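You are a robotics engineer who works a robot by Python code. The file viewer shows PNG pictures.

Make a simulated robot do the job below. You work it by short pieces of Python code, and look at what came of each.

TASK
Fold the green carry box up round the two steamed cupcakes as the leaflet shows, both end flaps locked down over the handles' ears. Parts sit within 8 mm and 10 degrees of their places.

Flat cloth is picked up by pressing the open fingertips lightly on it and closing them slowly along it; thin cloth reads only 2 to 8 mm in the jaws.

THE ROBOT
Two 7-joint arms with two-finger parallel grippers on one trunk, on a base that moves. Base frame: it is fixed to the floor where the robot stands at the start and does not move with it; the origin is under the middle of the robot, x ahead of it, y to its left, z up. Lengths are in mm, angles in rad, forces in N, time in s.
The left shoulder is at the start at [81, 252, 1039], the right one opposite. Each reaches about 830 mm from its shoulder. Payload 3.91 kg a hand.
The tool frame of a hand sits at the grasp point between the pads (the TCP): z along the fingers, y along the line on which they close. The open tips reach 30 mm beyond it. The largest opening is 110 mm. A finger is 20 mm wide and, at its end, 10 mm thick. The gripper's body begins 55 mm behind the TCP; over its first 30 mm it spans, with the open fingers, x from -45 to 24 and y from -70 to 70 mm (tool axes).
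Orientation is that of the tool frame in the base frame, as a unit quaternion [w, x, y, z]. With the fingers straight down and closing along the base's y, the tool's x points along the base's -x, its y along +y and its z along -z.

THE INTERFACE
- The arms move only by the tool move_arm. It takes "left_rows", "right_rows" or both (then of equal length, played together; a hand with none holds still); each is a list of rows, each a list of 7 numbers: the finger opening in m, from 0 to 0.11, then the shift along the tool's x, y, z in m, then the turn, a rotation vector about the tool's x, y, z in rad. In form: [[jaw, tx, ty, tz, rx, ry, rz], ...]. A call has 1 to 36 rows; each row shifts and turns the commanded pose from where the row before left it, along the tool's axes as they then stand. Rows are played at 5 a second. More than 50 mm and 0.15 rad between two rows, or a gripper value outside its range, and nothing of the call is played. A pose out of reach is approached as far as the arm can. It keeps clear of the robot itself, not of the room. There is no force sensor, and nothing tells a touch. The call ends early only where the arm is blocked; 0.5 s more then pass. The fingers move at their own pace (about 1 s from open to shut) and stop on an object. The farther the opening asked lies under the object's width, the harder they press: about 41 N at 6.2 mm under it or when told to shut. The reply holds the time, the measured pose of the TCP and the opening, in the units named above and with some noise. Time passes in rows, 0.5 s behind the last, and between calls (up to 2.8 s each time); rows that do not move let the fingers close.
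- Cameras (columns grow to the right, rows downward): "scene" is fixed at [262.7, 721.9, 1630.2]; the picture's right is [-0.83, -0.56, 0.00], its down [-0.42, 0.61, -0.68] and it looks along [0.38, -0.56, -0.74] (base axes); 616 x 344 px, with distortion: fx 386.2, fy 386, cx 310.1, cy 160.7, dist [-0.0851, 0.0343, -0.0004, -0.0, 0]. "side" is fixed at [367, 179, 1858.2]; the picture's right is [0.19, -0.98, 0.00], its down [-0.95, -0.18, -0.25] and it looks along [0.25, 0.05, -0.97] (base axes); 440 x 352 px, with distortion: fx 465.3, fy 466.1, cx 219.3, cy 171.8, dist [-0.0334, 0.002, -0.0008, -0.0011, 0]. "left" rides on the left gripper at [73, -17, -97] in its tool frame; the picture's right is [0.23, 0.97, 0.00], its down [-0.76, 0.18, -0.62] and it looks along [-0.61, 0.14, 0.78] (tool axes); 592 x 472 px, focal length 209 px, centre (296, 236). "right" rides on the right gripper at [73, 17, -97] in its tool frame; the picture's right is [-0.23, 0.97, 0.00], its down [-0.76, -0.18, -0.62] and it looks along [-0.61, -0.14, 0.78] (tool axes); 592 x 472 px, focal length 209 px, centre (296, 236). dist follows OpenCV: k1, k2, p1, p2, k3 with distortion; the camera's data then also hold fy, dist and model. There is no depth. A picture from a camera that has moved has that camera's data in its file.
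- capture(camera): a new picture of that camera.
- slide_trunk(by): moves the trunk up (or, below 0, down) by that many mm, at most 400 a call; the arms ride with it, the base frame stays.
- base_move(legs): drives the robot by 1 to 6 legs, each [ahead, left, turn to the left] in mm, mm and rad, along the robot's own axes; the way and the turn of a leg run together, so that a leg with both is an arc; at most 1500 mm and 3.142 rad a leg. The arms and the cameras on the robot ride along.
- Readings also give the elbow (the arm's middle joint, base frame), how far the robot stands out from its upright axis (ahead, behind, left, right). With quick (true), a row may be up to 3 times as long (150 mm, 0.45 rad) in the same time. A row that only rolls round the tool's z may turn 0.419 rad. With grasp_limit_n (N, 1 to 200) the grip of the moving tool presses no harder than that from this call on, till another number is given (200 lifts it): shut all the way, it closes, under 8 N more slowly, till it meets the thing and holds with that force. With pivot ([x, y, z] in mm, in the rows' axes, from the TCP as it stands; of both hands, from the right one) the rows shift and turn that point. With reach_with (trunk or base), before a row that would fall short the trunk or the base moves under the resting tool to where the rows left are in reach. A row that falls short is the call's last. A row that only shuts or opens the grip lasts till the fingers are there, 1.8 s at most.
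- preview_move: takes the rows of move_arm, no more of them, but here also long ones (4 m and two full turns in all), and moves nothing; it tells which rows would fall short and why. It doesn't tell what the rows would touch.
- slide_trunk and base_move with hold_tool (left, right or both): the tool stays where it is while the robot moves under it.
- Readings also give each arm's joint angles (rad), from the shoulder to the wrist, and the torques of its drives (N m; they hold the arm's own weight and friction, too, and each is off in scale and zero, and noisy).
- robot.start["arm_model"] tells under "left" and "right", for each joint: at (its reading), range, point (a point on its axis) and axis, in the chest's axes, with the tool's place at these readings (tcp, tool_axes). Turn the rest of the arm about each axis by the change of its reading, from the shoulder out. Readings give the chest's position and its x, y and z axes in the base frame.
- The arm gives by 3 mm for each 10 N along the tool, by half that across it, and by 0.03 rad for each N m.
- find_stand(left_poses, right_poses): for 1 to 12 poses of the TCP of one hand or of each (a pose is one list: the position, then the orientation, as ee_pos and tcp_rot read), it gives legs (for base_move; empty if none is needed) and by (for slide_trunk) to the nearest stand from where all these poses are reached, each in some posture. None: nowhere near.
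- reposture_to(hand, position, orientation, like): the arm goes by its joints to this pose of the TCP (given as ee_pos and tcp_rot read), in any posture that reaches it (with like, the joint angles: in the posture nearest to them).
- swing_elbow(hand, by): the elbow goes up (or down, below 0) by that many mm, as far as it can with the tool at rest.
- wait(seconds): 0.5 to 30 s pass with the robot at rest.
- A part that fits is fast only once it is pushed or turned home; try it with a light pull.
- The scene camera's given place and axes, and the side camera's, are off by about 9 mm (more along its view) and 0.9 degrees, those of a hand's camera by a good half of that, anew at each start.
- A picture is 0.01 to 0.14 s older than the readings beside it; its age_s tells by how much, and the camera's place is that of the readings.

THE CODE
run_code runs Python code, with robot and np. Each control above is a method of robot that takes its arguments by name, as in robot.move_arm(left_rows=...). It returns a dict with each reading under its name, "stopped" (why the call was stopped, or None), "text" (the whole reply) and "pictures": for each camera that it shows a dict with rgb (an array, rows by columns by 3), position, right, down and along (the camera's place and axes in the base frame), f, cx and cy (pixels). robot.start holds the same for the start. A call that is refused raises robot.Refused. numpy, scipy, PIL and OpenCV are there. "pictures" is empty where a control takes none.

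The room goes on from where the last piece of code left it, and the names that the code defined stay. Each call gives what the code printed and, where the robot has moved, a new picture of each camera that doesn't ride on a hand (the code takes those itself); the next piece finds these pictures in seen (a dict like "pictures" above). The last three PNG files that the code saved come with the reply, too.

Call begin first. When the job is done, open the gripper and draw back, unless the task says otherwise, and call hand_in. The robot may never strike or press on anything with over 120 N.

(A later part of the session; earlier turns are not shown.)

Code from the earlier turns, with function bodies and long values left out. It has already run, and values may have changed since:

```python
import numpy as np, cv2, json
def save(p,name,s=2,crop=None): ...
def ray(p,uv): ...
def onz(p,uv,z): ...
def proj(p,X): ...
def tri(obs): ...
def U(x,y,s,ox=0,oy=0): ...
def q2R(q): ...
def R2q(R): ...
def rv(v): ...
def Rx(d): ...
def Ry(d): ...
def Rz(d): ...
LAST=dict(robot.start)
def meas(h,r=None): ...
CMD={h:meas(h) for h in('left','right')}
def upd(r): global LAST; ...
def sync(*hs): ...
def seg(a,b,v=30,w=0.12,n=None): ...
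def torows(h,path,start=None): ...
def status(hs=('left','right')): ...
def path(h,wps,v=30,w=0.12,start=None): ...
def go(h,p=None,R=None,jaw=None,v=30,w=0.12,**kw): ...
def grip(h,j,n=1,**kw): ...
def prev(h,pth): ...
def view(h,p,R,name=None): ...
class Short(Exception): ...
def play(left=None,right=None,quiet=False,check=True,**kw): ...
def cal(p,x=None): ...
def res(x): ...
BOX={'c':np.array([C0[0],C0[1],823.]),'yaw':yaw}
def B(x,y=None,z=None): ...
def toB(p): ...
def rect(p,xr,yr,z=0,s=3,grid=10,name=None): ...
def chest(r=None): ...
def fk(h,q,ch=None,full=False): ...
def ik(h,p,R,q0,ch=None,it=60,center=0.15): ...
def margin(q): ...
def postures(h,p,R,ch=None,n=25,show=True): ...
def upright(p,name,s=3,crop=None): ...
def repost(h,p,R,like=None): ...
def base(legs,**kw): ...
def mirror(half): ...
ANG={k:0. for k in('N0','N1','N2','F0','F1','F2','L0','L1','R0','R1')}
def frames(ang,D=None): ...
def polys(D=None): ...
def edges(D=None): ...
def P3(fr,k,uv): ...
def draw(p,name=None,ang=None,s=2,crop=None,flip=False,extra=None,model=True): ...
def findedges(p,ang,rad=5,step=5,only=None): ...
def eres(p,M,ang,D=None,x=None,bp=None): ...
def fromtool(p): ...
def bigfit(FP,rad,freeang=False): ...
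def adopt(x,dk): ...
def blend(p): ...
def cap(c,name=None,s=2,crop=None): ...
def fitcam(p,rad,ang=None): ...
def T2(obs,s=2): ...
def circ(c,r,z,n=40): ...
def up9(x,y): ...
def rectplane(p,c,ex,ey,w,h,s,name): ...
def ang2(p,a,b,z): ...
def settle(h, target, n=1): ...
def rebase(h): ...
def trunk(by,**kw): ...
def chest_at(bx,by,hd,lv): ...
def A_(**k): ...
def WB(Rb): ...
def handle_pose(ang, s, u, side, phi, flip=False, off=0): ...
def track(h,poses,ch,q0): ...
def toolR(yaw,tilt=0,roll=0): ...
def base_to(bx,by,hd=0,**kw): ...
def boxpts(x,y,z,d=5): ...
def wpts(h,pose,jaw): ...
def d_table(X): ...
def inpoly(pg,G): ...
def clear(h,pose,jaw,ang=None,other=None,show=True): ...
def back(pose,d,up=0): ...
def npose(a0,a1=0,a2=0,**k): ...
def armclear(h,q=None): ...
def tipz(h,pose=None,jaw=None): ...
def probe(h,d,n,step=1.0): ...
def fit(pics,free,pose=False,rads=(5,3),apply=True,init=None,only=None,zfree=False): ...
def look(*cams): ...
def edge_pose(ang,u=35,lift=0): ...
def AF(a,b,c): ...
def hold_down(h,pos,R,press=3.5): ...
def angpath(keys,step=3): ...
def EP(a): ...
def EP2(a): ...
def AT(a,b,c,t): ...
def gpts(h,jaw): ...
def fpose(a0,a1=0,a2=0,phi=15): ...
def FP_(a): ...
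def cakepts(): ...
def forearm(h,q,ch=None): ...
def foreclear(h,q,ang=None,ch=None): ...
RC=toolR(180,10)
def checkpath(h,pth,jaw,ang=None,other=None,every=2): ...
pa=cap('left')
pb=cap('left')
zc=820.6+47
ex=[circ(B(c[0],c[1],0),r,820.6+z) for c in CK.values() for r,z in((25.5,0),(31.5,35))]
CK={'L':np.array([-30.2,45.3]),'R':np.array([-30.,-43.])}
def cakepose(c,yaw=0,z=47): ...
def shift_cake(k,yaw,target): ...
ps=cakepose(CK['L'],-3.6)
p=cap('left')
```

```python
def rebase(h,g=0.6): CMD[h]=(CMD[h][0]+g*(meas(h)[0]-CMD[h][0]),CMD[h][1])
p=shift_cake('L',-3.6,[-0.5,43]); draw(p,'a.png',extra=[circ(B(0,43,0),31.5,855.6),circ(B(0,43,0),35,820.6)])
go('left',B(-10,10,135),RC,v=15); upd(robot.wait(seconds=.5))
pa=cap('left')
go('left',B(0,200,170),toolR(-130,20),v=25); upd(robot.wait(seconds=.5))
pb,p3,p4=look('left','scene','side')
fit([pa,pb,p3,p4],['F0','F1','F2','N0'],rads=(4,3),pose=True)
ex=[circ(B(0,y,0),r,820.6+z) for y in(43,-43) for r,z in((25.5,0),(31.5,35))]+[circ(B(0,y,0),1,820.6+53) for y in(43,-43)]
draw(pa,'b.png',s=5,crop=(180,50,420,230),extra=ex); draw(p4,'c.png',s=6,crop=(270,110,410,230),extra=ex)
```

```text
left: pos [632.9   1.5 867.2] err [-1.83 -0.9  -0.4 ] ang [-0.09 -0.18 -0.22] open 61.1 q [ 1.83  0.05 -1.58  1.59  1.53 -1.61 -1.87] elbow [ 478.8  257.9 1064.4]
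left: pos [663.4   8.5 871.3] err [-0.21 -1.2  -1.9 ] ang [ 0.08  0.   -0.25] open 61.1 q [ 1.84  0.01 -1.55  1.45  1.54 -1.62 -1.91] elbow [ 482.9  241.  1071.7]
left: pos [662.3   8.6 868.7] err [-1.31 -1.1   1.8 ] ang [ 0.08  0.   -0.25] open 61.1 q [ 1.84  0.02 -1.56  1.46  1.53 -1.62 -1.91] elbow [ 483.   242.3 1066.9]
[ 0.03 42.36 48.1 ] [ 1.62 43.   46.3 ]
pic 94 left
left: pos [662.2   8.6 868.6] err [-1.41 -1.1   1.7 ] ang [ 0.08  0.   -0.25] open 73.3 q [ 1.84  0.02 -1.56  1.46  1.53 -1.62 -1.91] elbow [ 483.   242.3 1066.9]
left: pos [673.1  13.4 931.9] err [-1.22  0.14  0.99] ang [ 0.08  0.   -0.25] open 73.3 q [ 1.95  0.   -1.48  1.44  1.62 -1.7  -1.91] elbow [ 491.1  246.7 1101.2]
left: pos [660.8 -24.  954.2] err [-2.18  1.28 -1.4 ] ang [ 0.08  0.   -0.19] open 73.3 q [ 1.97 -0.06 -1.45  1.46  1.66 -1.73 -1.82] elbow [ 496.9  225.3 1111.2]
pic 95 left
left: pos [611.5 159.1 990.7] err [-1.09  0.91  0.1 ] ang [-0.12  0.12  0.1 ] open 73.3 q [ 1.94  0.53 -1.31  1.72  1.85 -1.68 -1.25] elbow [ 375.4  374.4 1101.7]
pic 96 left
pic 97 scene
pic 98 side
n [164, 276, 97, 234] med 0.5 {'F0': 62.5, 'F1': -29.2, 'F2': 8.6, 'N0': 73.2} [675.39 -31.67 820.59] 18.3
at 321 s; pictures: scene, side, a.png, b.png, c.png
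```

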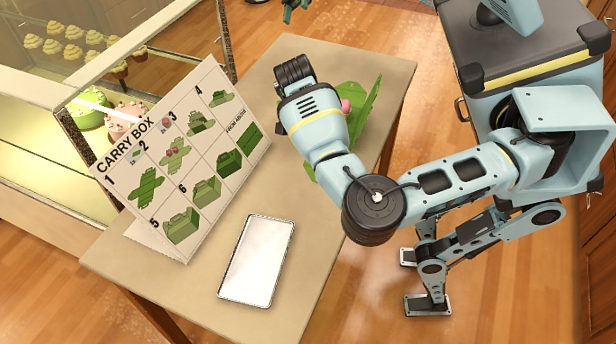

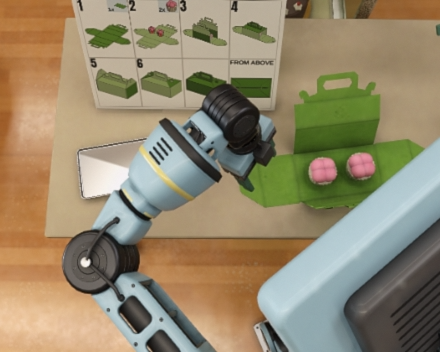

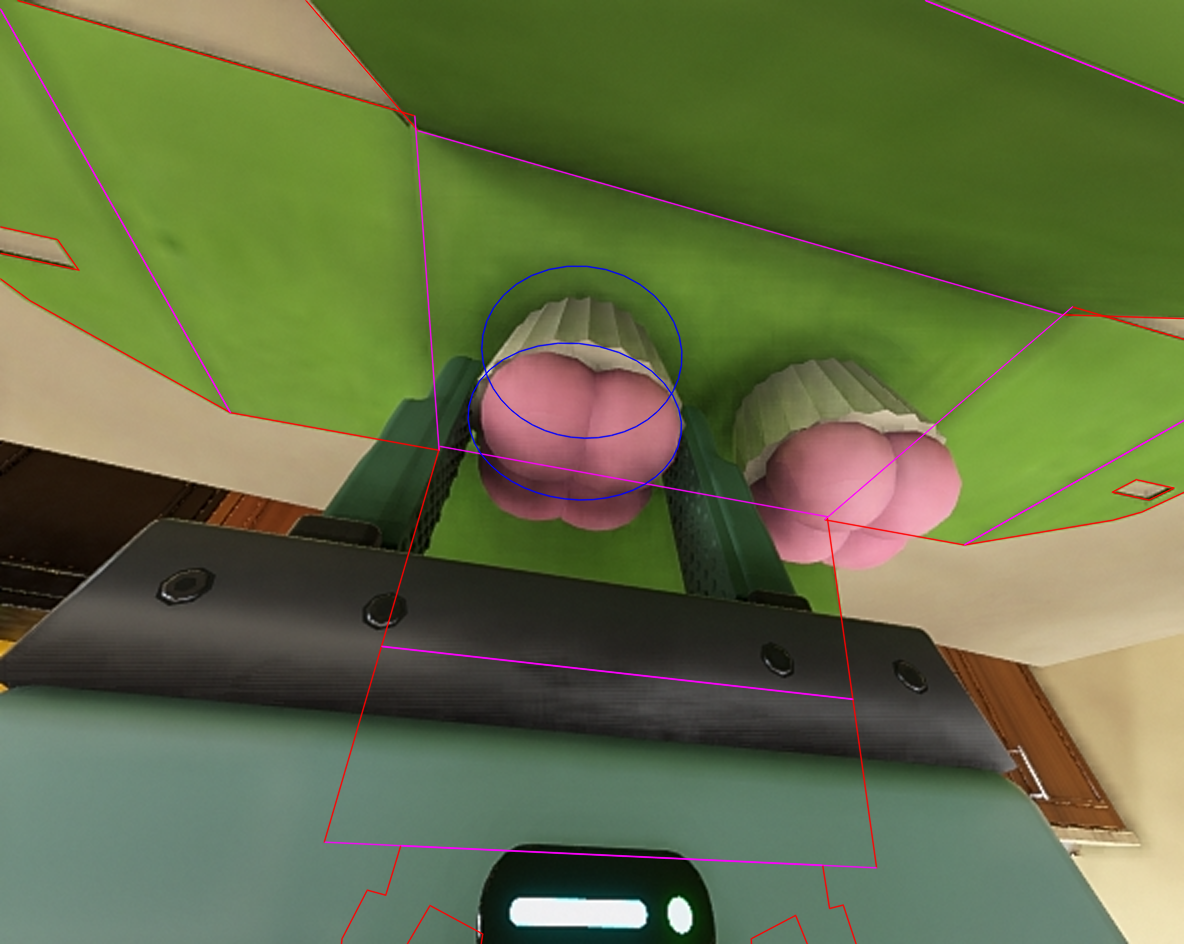

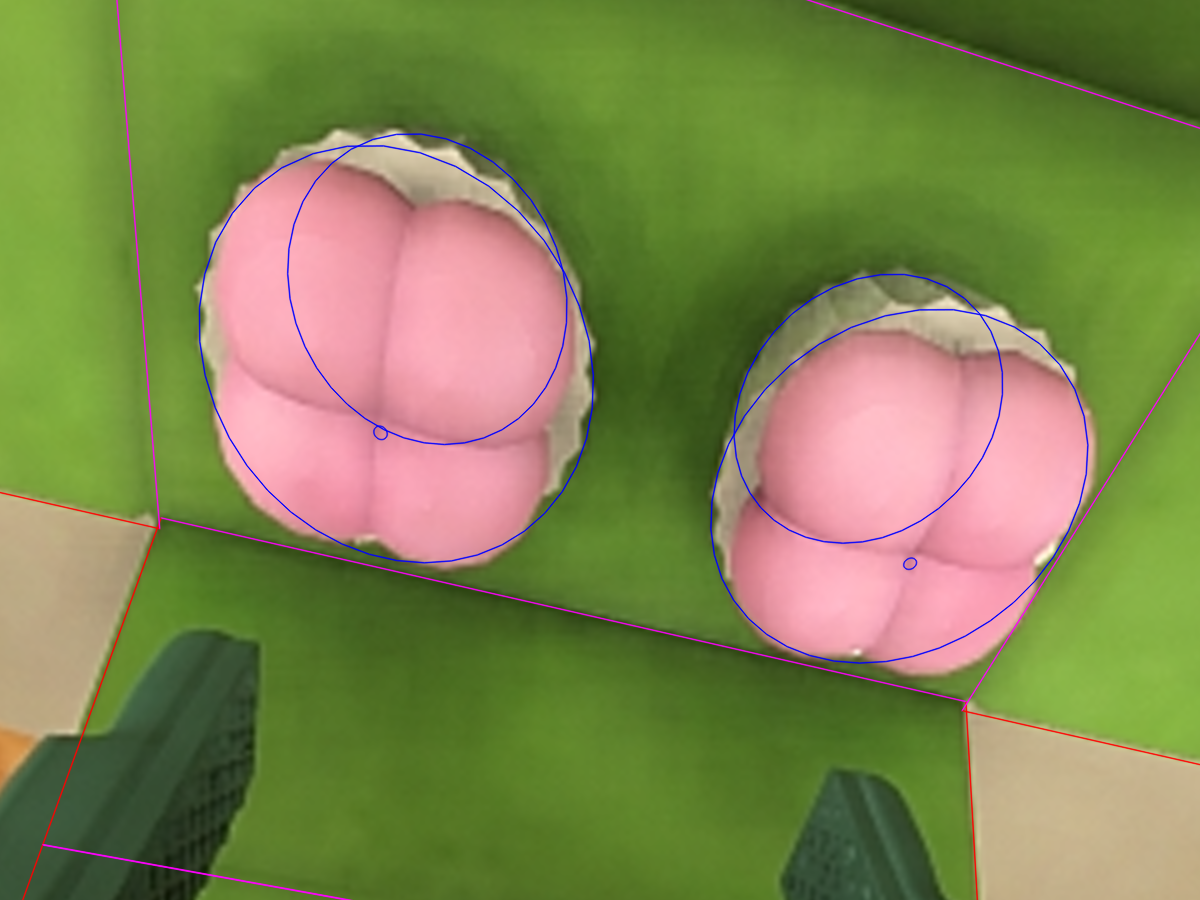

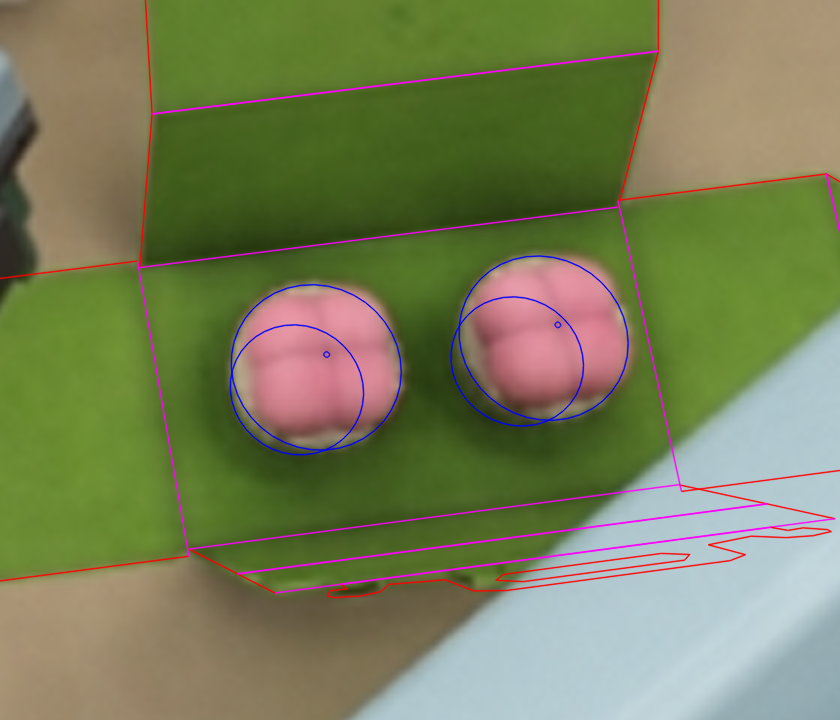

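```python
ANG.update(F0=62.7,F1=-28,F2=5,N0=73.5)
play(left=path('left',[(B(0,160,110),toolR(-90,25),0.0)],v=25),grasp_limit_n=20); upd(robot.wait(seconds=1))
hold_down('left',B(0,130,33),toolR(-90,25),press=4)
def panel_pose(ang,k,u,side,phi=0,flip=False,off=0,up=0):
    o,uu,v,n=frames(ang)[k]; by=np.array([0,1.,0]); ph=np.radians(phi)
    z=-np.sign(side)*by*np.cos(ph)-uu*np.sin(ph); x=uu*np.cos(ph)-np.sign(side)*by*np.sin(ph)
    if flip: x=-x
    return B(o+uu*u+by*side+n*off+[0,0,up]),WB(np.stack([x,np.cross(z,x),z],1))
def RFp(a,up=0): return panel_pose(a,'F1',29,-92,0,up=up)
ks=[AF(62.7,-28,5),AF(80,0,5),AF(112,8,5),AF(80,20,5),AF(75,88,5),AF(78,55,5)]
hl=(meas('left'),0)
for a in ks: clear('right',RFp(a),0.002,a,hl)
seq=[back(RFp(ks[0]),70),RFp(ks[0])]+[RFp(a) for a in angpath(ks,20)]
m,w,Q=track('right',seq,chest(),LAST['right_joint angles']); print(m,w);print(Q)
print([np.round(foreclear('right',q)[2]) for q in Q])
prev('right',path('right',seq,v=200,w=.6))
```

```text
left: pos [624.4 119.9 933. ] err [-0.75 -0.34  2.41] ang [-0.26  0.07 -0.14] open 33.5 q [ 1.8   0.58 -1.35  1.9   1.62 -1.33 -0.52] elbow [ 356.8  385.3 1067.7]
left: pos [634.2  90.4 852.9] err [-0.51 -1.32  3.28] ang [-0.22 -0.07 -0.04] open 1.0 q [ 1.68  0.5  -1.45  1.82  1.46 -1.21 -0.52] elbow [ 368.2  361.  1026.1]
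tip 821.4991257053423 dtq [-3.18  0.92 -2.62 -1.2  -0.45 -0.14 -0.07]
{'tabF': 71, 'tabB': 20, 'leaf': 194, 'cake': 87, 'F:F0': 19, 'F:F1': 1, 'F:F2': 16, 'hand': 193}
{'tabF': 97, 'tabB': 52, 'leaf': 216, 'cake': 62, 'F:F0': 19, 'F:F1': 1, 'F:F2': 16, 'hand': 179}
{'tabF': 85, 'tabB': 33, 'leaf': 249, 'cake': 31, 'F:F0': 19, 'F:F1': 1, 'F:F2': 16, 'hand': 174}
{'tabF': 97, 'tabB': 52, 'leaf': 221, 'cake': 55, 'F:F0': 19, 'F:F1': 1, 'F:F2': 16, 'hand': 177}
{'tabF': 70, 'tabB': 20, 'leaf': 226, 'cake': 31, 'F:F0': 19, 'F:F1': 1, 'F:F2': 16, 'B:R0': 18, 'B:R1': 18, 'hand': 175}
{'tabF': 84, 'tabB': 31, 'leaf': 226, 'cake': 45, 'F:F0': 19, 'F:F1': 1, 'F:F2': 16, 'hand': 175}
0.22531987944451037 4.820759330042925e-13
[[ 1.47  1.18 -1.49  1.52  0.08  1.05 -1.14]
 [ 1.47  1.08 -1.48  1.59  0.07  0.88 -1.13]
 [ 1.4   1.13 -1.37  1.69  0.02  0.83 -1.49]
 [ 1.3   1.18 -1.27  1.8  -0.03  0.78 -1.86]
 [ 1.15  1.23 -1.15  1.92 -0.05  0.72 -2.21]
 [ 0.93  1.25 -0.98  2.   -0.11  0.69 -2.58]
 [ 1.    1.21 -0.98  1.93 -0.15  0.72 -2.31]
 [ 1.08  1.16 -1.    1.83 -0.18  0.77 -2.09]
 [ 0.98  1.14 -0.89  1.85 -0.25  0.77 -2.32]
 [ 0.85  1.1  -0.74  1.86 -0.36  0.79 -2.52]
 [ 0.7   1.01 -0.54  1.86 -0.53  0.84 -2.67]
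 [ 0.58  0.85 -0.31  1.85 -0.77  0.95 -2.78]
 [ 0.58  0.84 -0.28  1.86 -0.8   0.96 -2.48]
 [ 0.6   0.86 -0.3   1.86 -0.77  0.95 -2.22]]
[np.float64(45.0), np.float64(45.0), np.float64(57.0), np.float64(65.0), np.float64(65.0), np.float64(57.0), np.float64(64.0), np.float64(64.0), np.float64(59.0), np.float64(51.0), np.float64(37.0), np.float64(19.0), np.float64(24.0), np.float64(30.0)]
every row is in reach
at 328 s; pictures: scene, side
```

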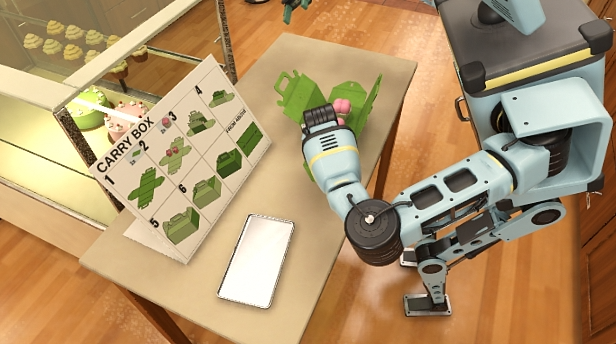

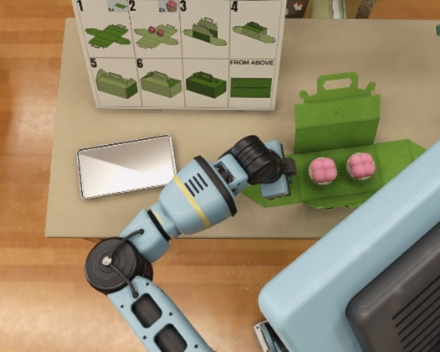

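```python
def RFp(a,up=0): return panel_pose(a,'F1',33,-92,12,up=up)
ks=[AF(62.7,-28,5),AF(80,0,5),AF(112,8,5),AF(80,20,5),AF(75,75,5),AF(78,43,5)]
for a in ks: clear('right',RFp(a),0.002,a,hl)
pth=path('right',[back(RFp(ks[0]),70,50)+(0.035,),back(RFp(ks[0]),70)],v=20); checkpath('right',pth,0.05); play(right=pth); rebase('right')
print(foreclear('right',LAST['right_joint angles']))
p=cap('right'); draw(p,'a.png')
go('right',*RFp(ks[0]),v=10); print(foreclear('right',LAST['right_joint angles']))
p=cap('right'); draw(p,'b.png')
```

```text
{'tabF': 73, 'tabB': 32, 'leaf': 193, 'cake': 86, 'F:F0': 17, 'F:F1': 1, 'F:F2': 15, 'hand': 194}
{'tabF': 96, 'tabB': 78, 'leaf': 218, 'cake': 61, 'F:F0': 17, 'F:F1': 1, 'F:F2': 15, 'hand': 179}
{'tabF': 86, 'tabB': 62, 'leaf': 250, 'cake': 29, 'F:F0': 17, 'F:F1': 1, 'F:F2': 15, 'hand': 172}
{'tabF': 96, 'tabB': 78, 'leaf': 222, 'cake': 55, 'F:F0': 17, 'F:F1': 1, 'F:F2': 15, 'hand': 176}
{'tabF': 77, 'tabB': 34, 'leaf': 227, 'cake': 38, 'F:F0': 17, 'F:F1': 1, 'F:F2': 15, 'hand': 174}
{'tabF': 89, 'tabB': 65, 'leaf': 225, 'cake': 49, 'F:F0': 17, 'F:F1': 1, 'F:F2': 15, 'hand': 174}
right min {'tabF': 62, 'tabB': 40, 'leaf': 251, 'cake': 126}
right: pos [ 849.6 -141.2  919.4] err [-1.26  1.46 -0.25] ang [-0.23 -0.22 -0.24] open 34.8 q [ 1.63  1.1  -1.57  1.38 -0.11  1.21 -0.97] elbow [ 726.2 -495.6 1063.2]
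(158.28170573087837, 417.76350726313194, np.float64(78.12833801309101))
pic 99 right
right: pos [817.5 -82.3 910.9] err [-0.5  -0.9  -0.46] ang [-0.23 -0.3  -0.16] open 34.8 q [ 1.6   1.03 -1.55  1.49 -0.13  1.03 -0.95] elbow [ 734.  -478.2 1050. ]
(119.50102906226414, 355.0254698811642, np.float64(70.14746006481197))
pic 100 right
at 332 s; pictures: scene, side, a.png, b.png
```

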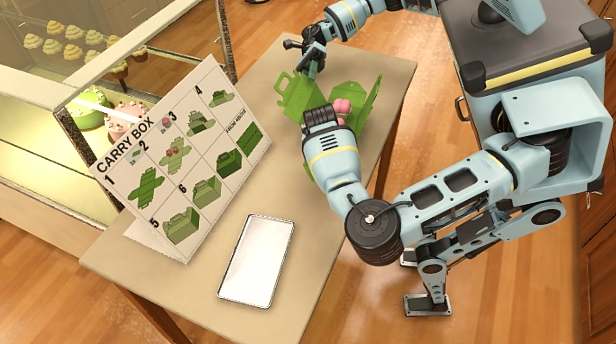

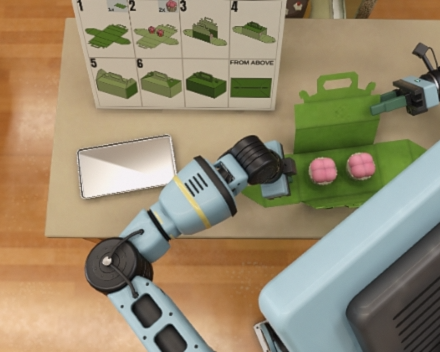

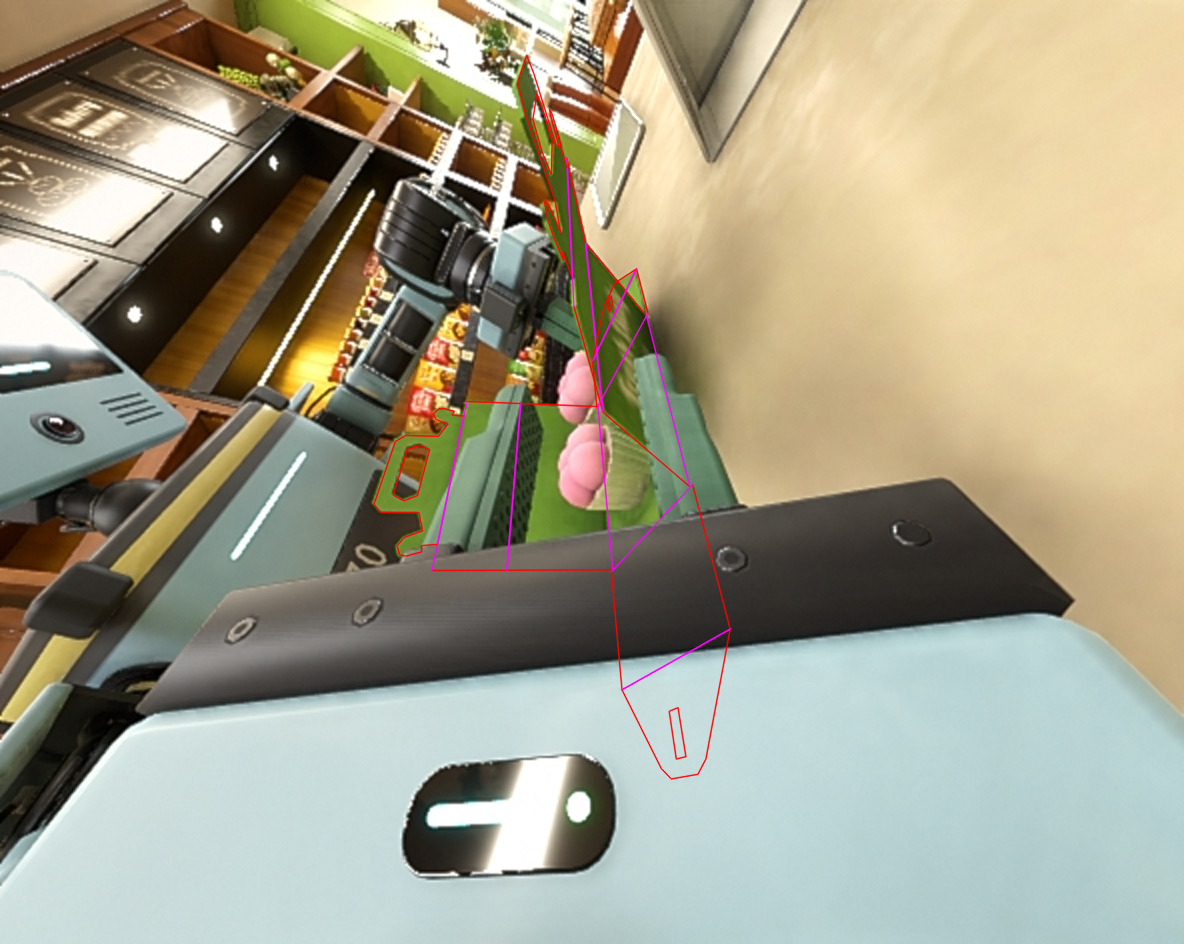

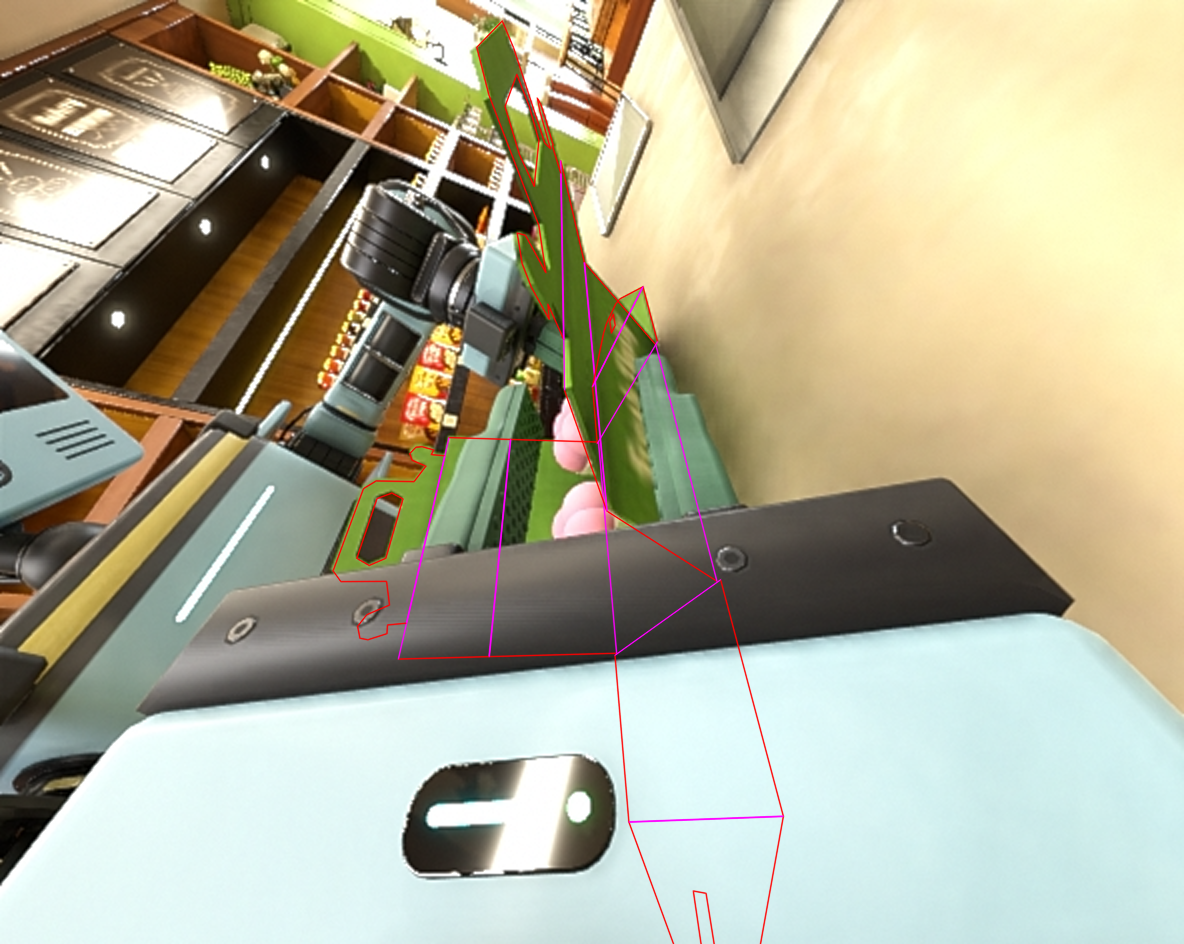

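```python
def guarded(h,poses,chunk=6,lim=4.5):
    for i in range(0,len(poses),chunk):
        play(**{h:poses[i:i+chunk]},quiet=True); e=meas(h)[0]-CMD[h][0]
        if np.linalg.norm(e)>lim: status((h,)); raise Short('tracking error %s at row %d'%(e,i+chunk))
    status((h,))
SC=dict(s=5,crop=(240,20,460,200)); SD=dict(s=5,crop=(230,60,440,290))
grip('right',0.012); grip('right',0.0,n=2,grasp_limit_n=15)
guarded('right',[RFp(a,0.5) for a in angpath([ks[0],AF(80,0,5),AF(100,6,5)],3)])
p,p3,p4=look('right','scene','side'); a=AF(100,6,5); print(foreclear('right',LAST['right_joint angles']))
draw(p,'a.png',a); draw(p3,'b.png',a,**SC); draw(p4,'c.png',a,**SD)
```

```text
right: pos [816.1 -83.  910.1] err [-1.9  -1.6  -1.26] ang [ 0.07 -0.07 -0.21] open 11.6 q [ 1.6   1.03 -1.54  1.49 -0.12  1.03 -0.96] elbow [ 730.4 -479.2 1047.6]
right: pos [816.9 -84.  910.8] err [-1.1  -2.6  -0.56] ang [ 0.14 -0.15 -0.1 ] open 1.2 q [ 1.6   1.03 -1.54  1.49 -0.13  1.03 -0.96] elbow [ 729.1 -480.5 1052.2]
right: pos [ 735.2 -111.   931.6] err [ 0.22 -2.14 -0.99] ang [-0.24 -0.09 -0.12] open 1.2 q [ 1.32  1.33 -1.29  2.07 -0.27  0.52 -2.07] elbow [ 678.3 -562.  1065.5]
pic 101 right
pic 102 scene
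pic 103 side
(114.46816208001442, 399.3321284354847, np.float64(107.51783120698437))
at 339 s; pictures: scene, side, a.png, b.png, c.png
```

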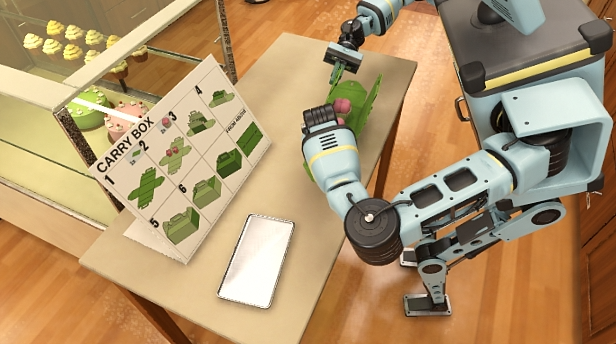

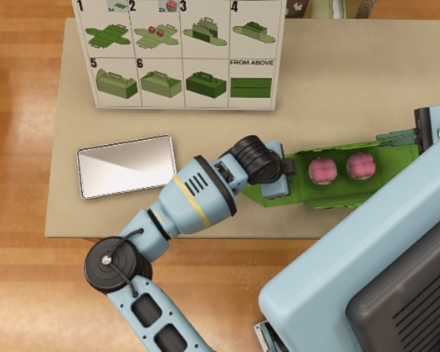

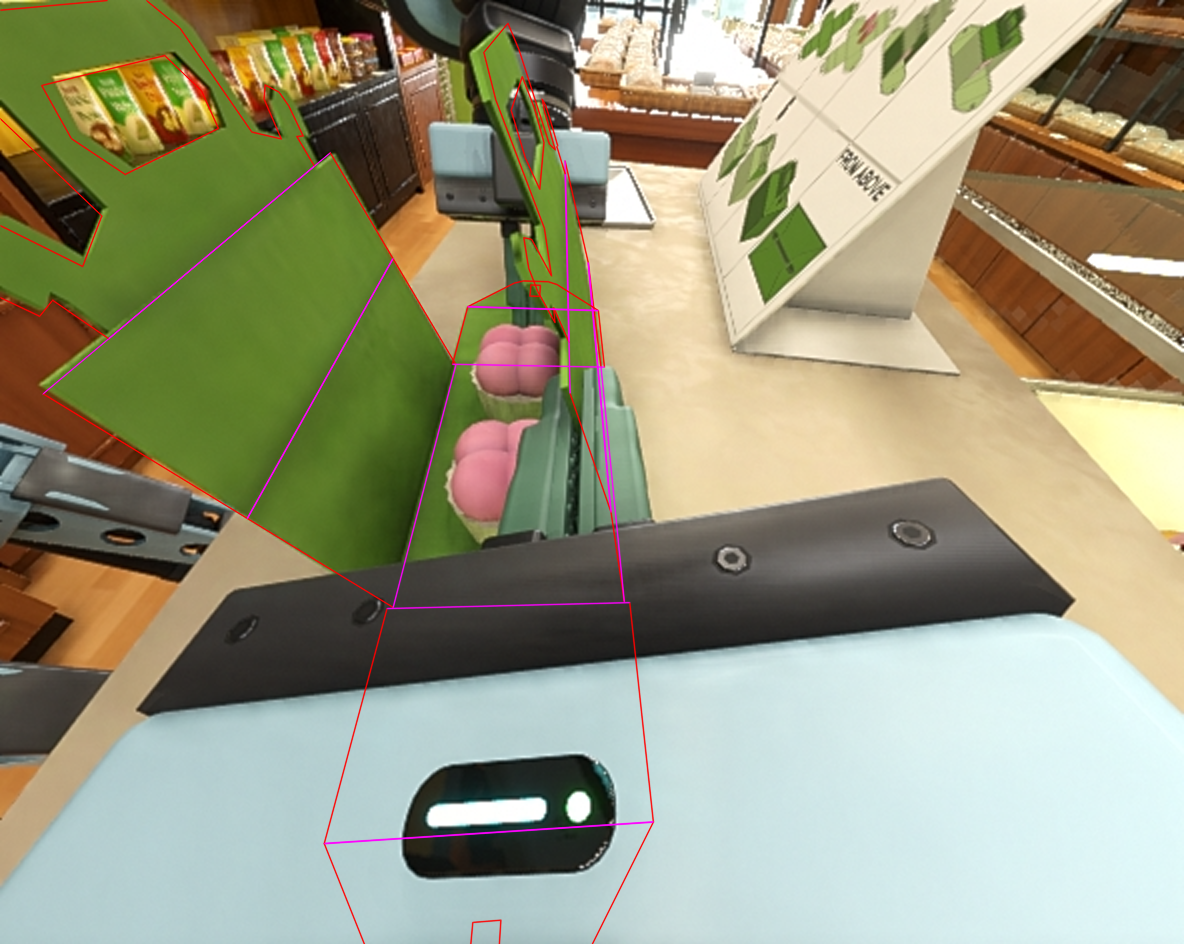

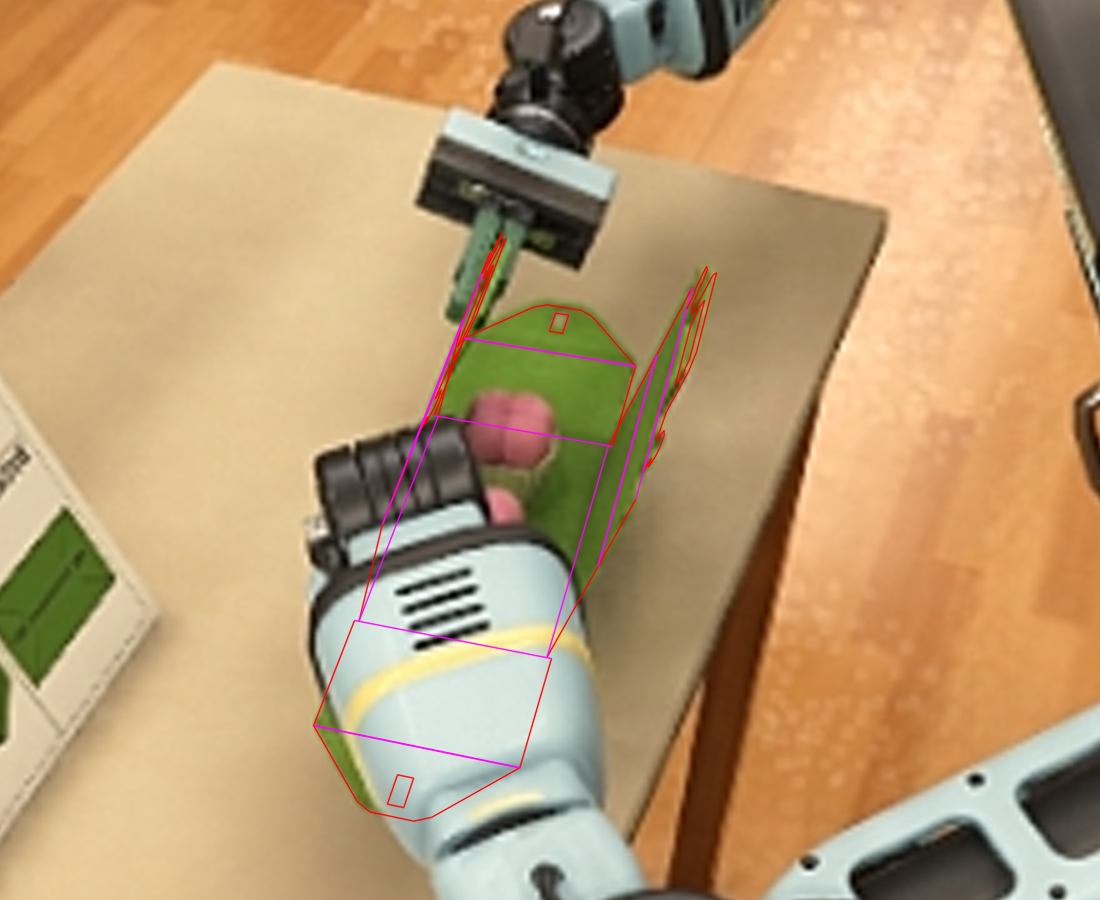

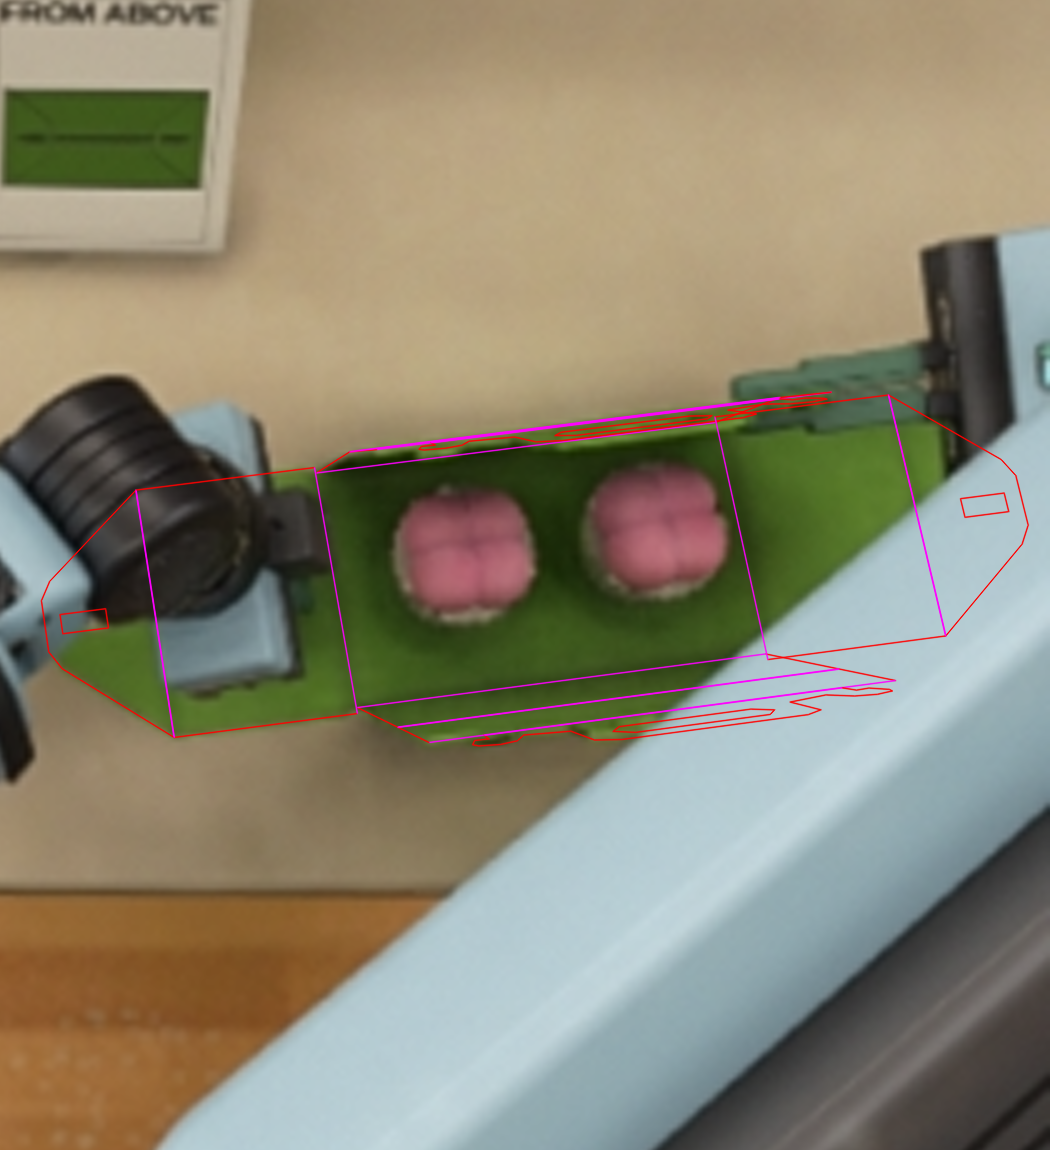

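```python
guarded('right',[RFp(a,0.5) for a in angpath([AF(100,6,5),AF(111,6,5)],2)])
p=cap('right'); draw(p,'a.png',AF(111,6,5))
guarded('right',[RFp(a,0.5) for a in angpath([AF(111,6,5),AF(82,15,5),AF(78,45,5)],3)]); print(foreclear('right',LAST['right_joint angles']))
guarded('right',[RFp(a,0.5) for a in angpath([AF(78,45,5),AF(75,72,5)],3)]); print(foreclear('right',LAST['right_joint angles']))
p,p3,p4=look('right','scene','side'); a=AF(75,72,5)
draw(p,'b.png',a); draw(p3,'c.png',a,**SC)
```

```text
right: pos [ 715.  -117.6  925.9] err [-0.18 -2.19 -0.22] ang [-0.15  0.08  0.06] open 1.2 q [ 1.19  1.36 -1.21  2.14 -0.21  0.45 -2.37] elbow [ 665.9 -572.9 1065.1]
pic 104 right
right: pos [ 756.  -103.9  928. ] err [ 0.11 -1.96 -0.  ] ang [0.11 0.18 0.17] open 1.2 q [ 1.23  1.29 -1.19  2.01 -0.24  0.51 -2.4 ] elbow [ 680.8 -558.3 1055.5]
(105.10563203212016, 394.0477167454154, np.float64(95.86072709061008))
right: pos [ 750.3 -104.7  916.7] err [-0.3  -1.   -0.61] ang [0.11 0.03 0.09] open 1.2 q [ 0.92  1.25 -0.92  2.03 -0.23  0.47 -2.9 ] elbow [ 661.4 -561.5 1025.3]
(82.84424653053605, 396.4502714746108, np.float64(73.60453780757233))
pic 105 right
pic 106 scene
pic 107 side
at 350 s; pictures: scene, side, a.png, b.png, c.png
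```

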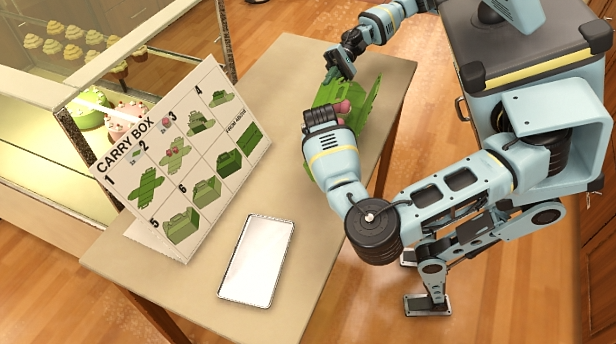

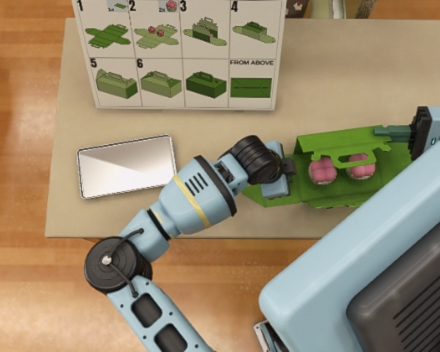

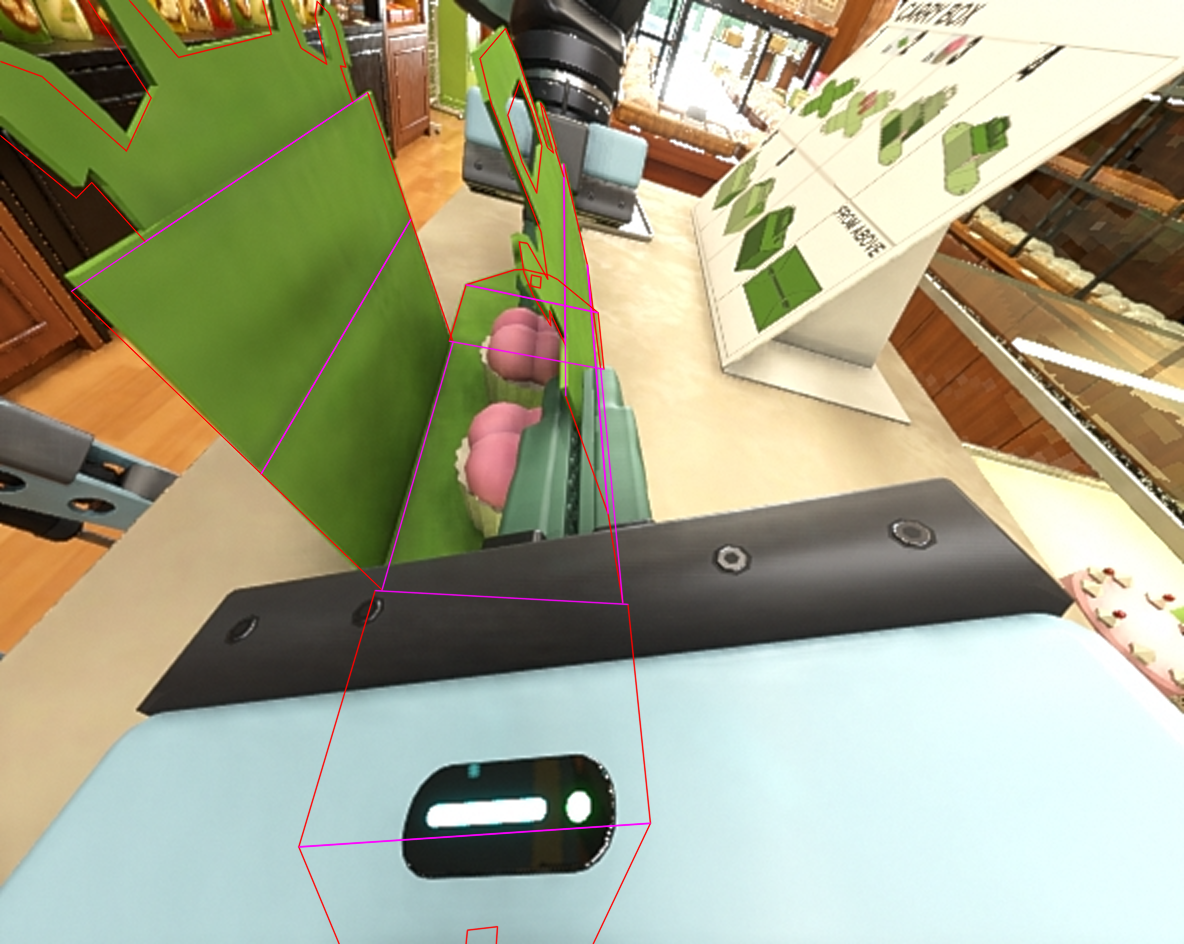

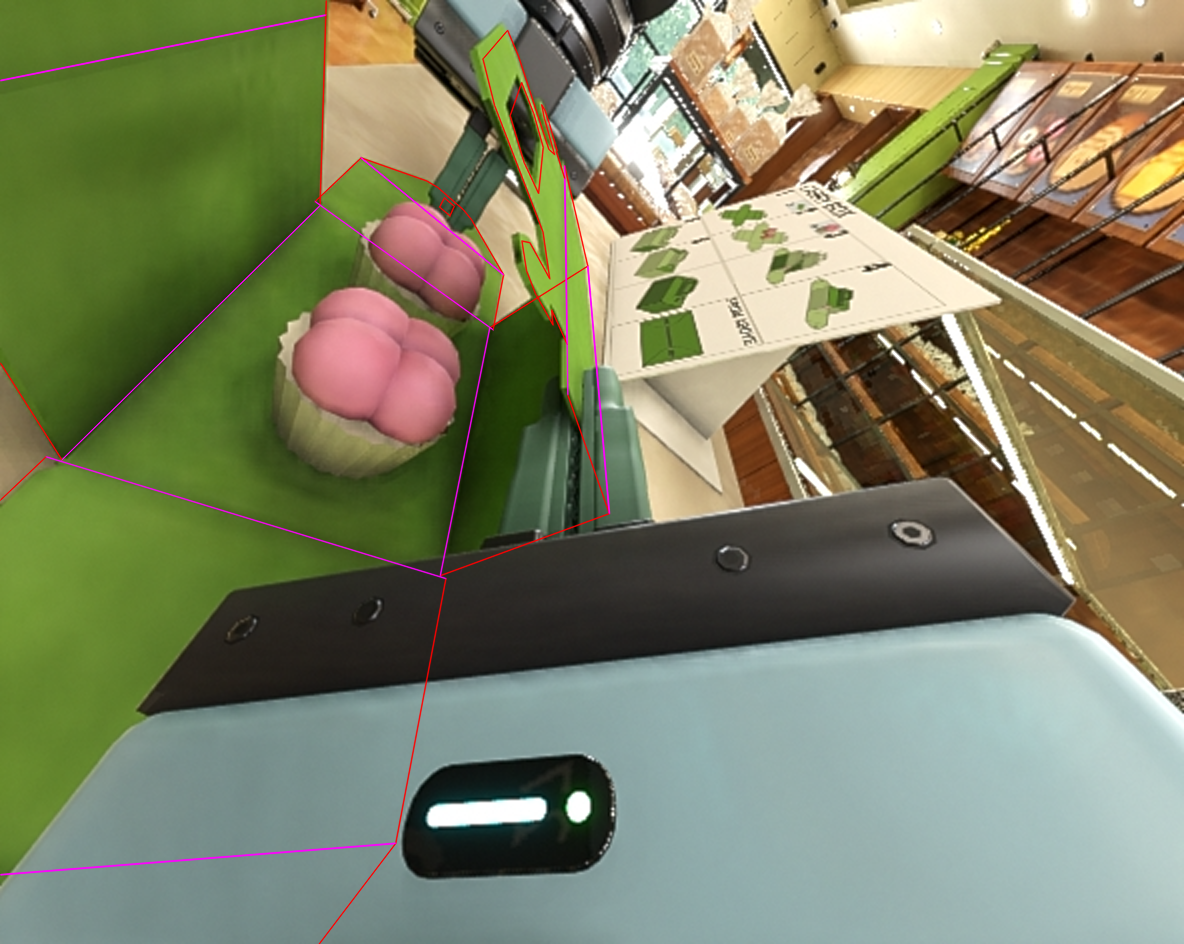

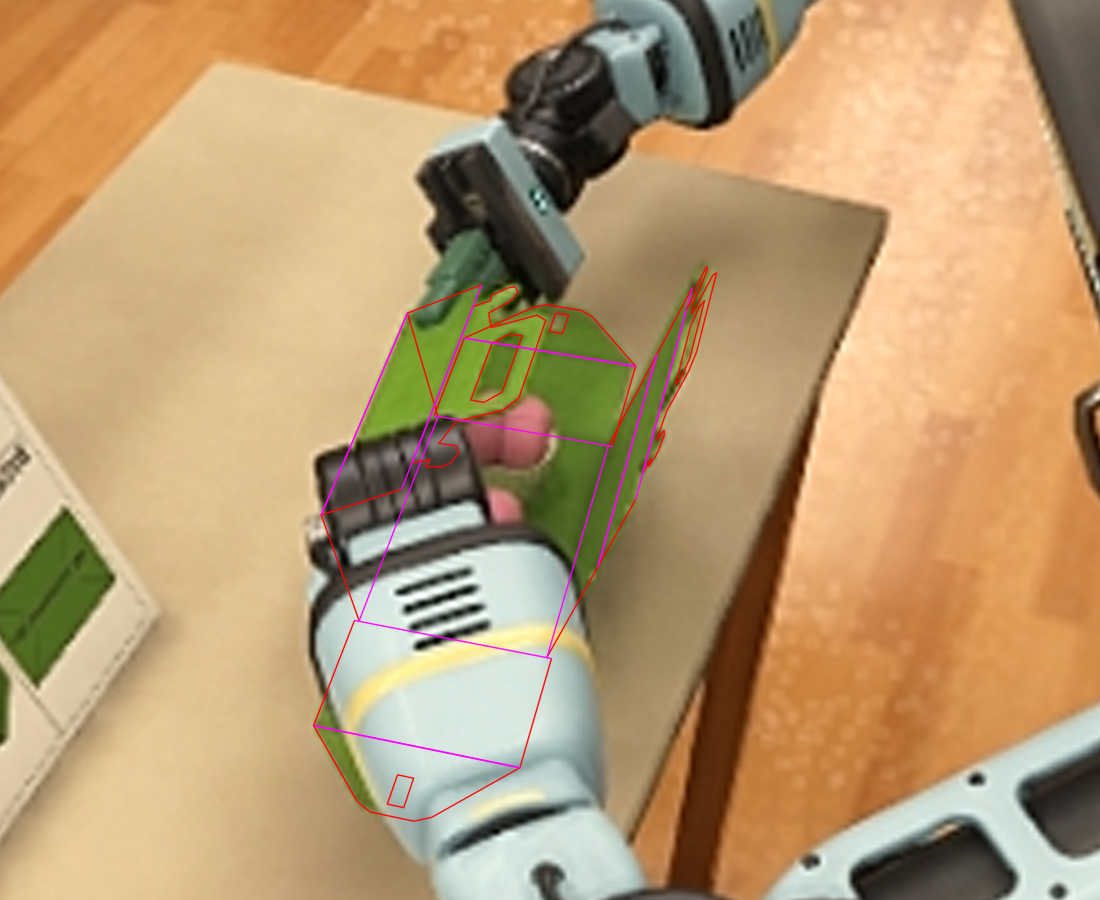

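```python
guarded('right',[RFp(a,0.5) for a in angpath([AF(75,72,5),AF(78,42,5)],3)])
grip('right',0.012); grip('right',0.035); upd(robot.wait(seconds=.5))
go('right',*back(CMD['right'],75),v=15); upd(robot.wait(seconds=1)); rebase('right')
p,p3,p4=look('right','scene','side')
fit([p,p3,p4],['F0','F1','F2','N0'],init=dict(F0=78,F1=42,F2=5),rads=(8,5,3),pose=True)
draw(p,'a.png'); draw(p3,'b.png',**SC); draw(p4,'c.png',**SD)
```

```text
right: pos [ 757.7 -101.5  929.2] err [ 0.41 -0.02  0.29] ang [-0.39  0.04  0.18] open 1.2 q [ 1.16  1.27 -1.08  2.01 -0.36  0.53 -2.24] elbow [ 676.5 -556.  1042.4]
right: pos [ 757.8 -101.7  929. ] err [ 0.51 -0.22  0.09] ang [-0.26 -0.05  0.22] open 12.5 q [ 1.16  1.27 -1.08  2.01 -0.36  0.53 -2.23] elbow [ 676.5 -556.  1042.4]
right: pos [ 757.5 -101.8  929.3] err [ 0.21 -0.32  0.39] ang [-0.34 -0.01  0.26] open 35.5 q [ 1.16  1.27 -1.08  2.01 -0.36  0.53 -2.23] elbow [ 676.5 -556.  1042.4]
right: pos [ 772.9 -174.   943.7] err [-0.02 -0.42  1.29] ang [-0.34 -0.01  0.26] open 35.5 q [ 1.03  1.46 -0.98  1.99 -0.16  0.71 -2.41] elbow [ 649.7 -594.3 1088.1]
pic 108 right
pic 109 scene
pic 110 side
n [190, 108, 189] med 0.43 {'F0': 72.3, 'F1': 34.9, 'F2': 0.4, 'N0': 73.7} [675.9  -31.4  820.59] 18.65
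at 357 s; pictures: scene, side, a.png, b.png, c.png
```

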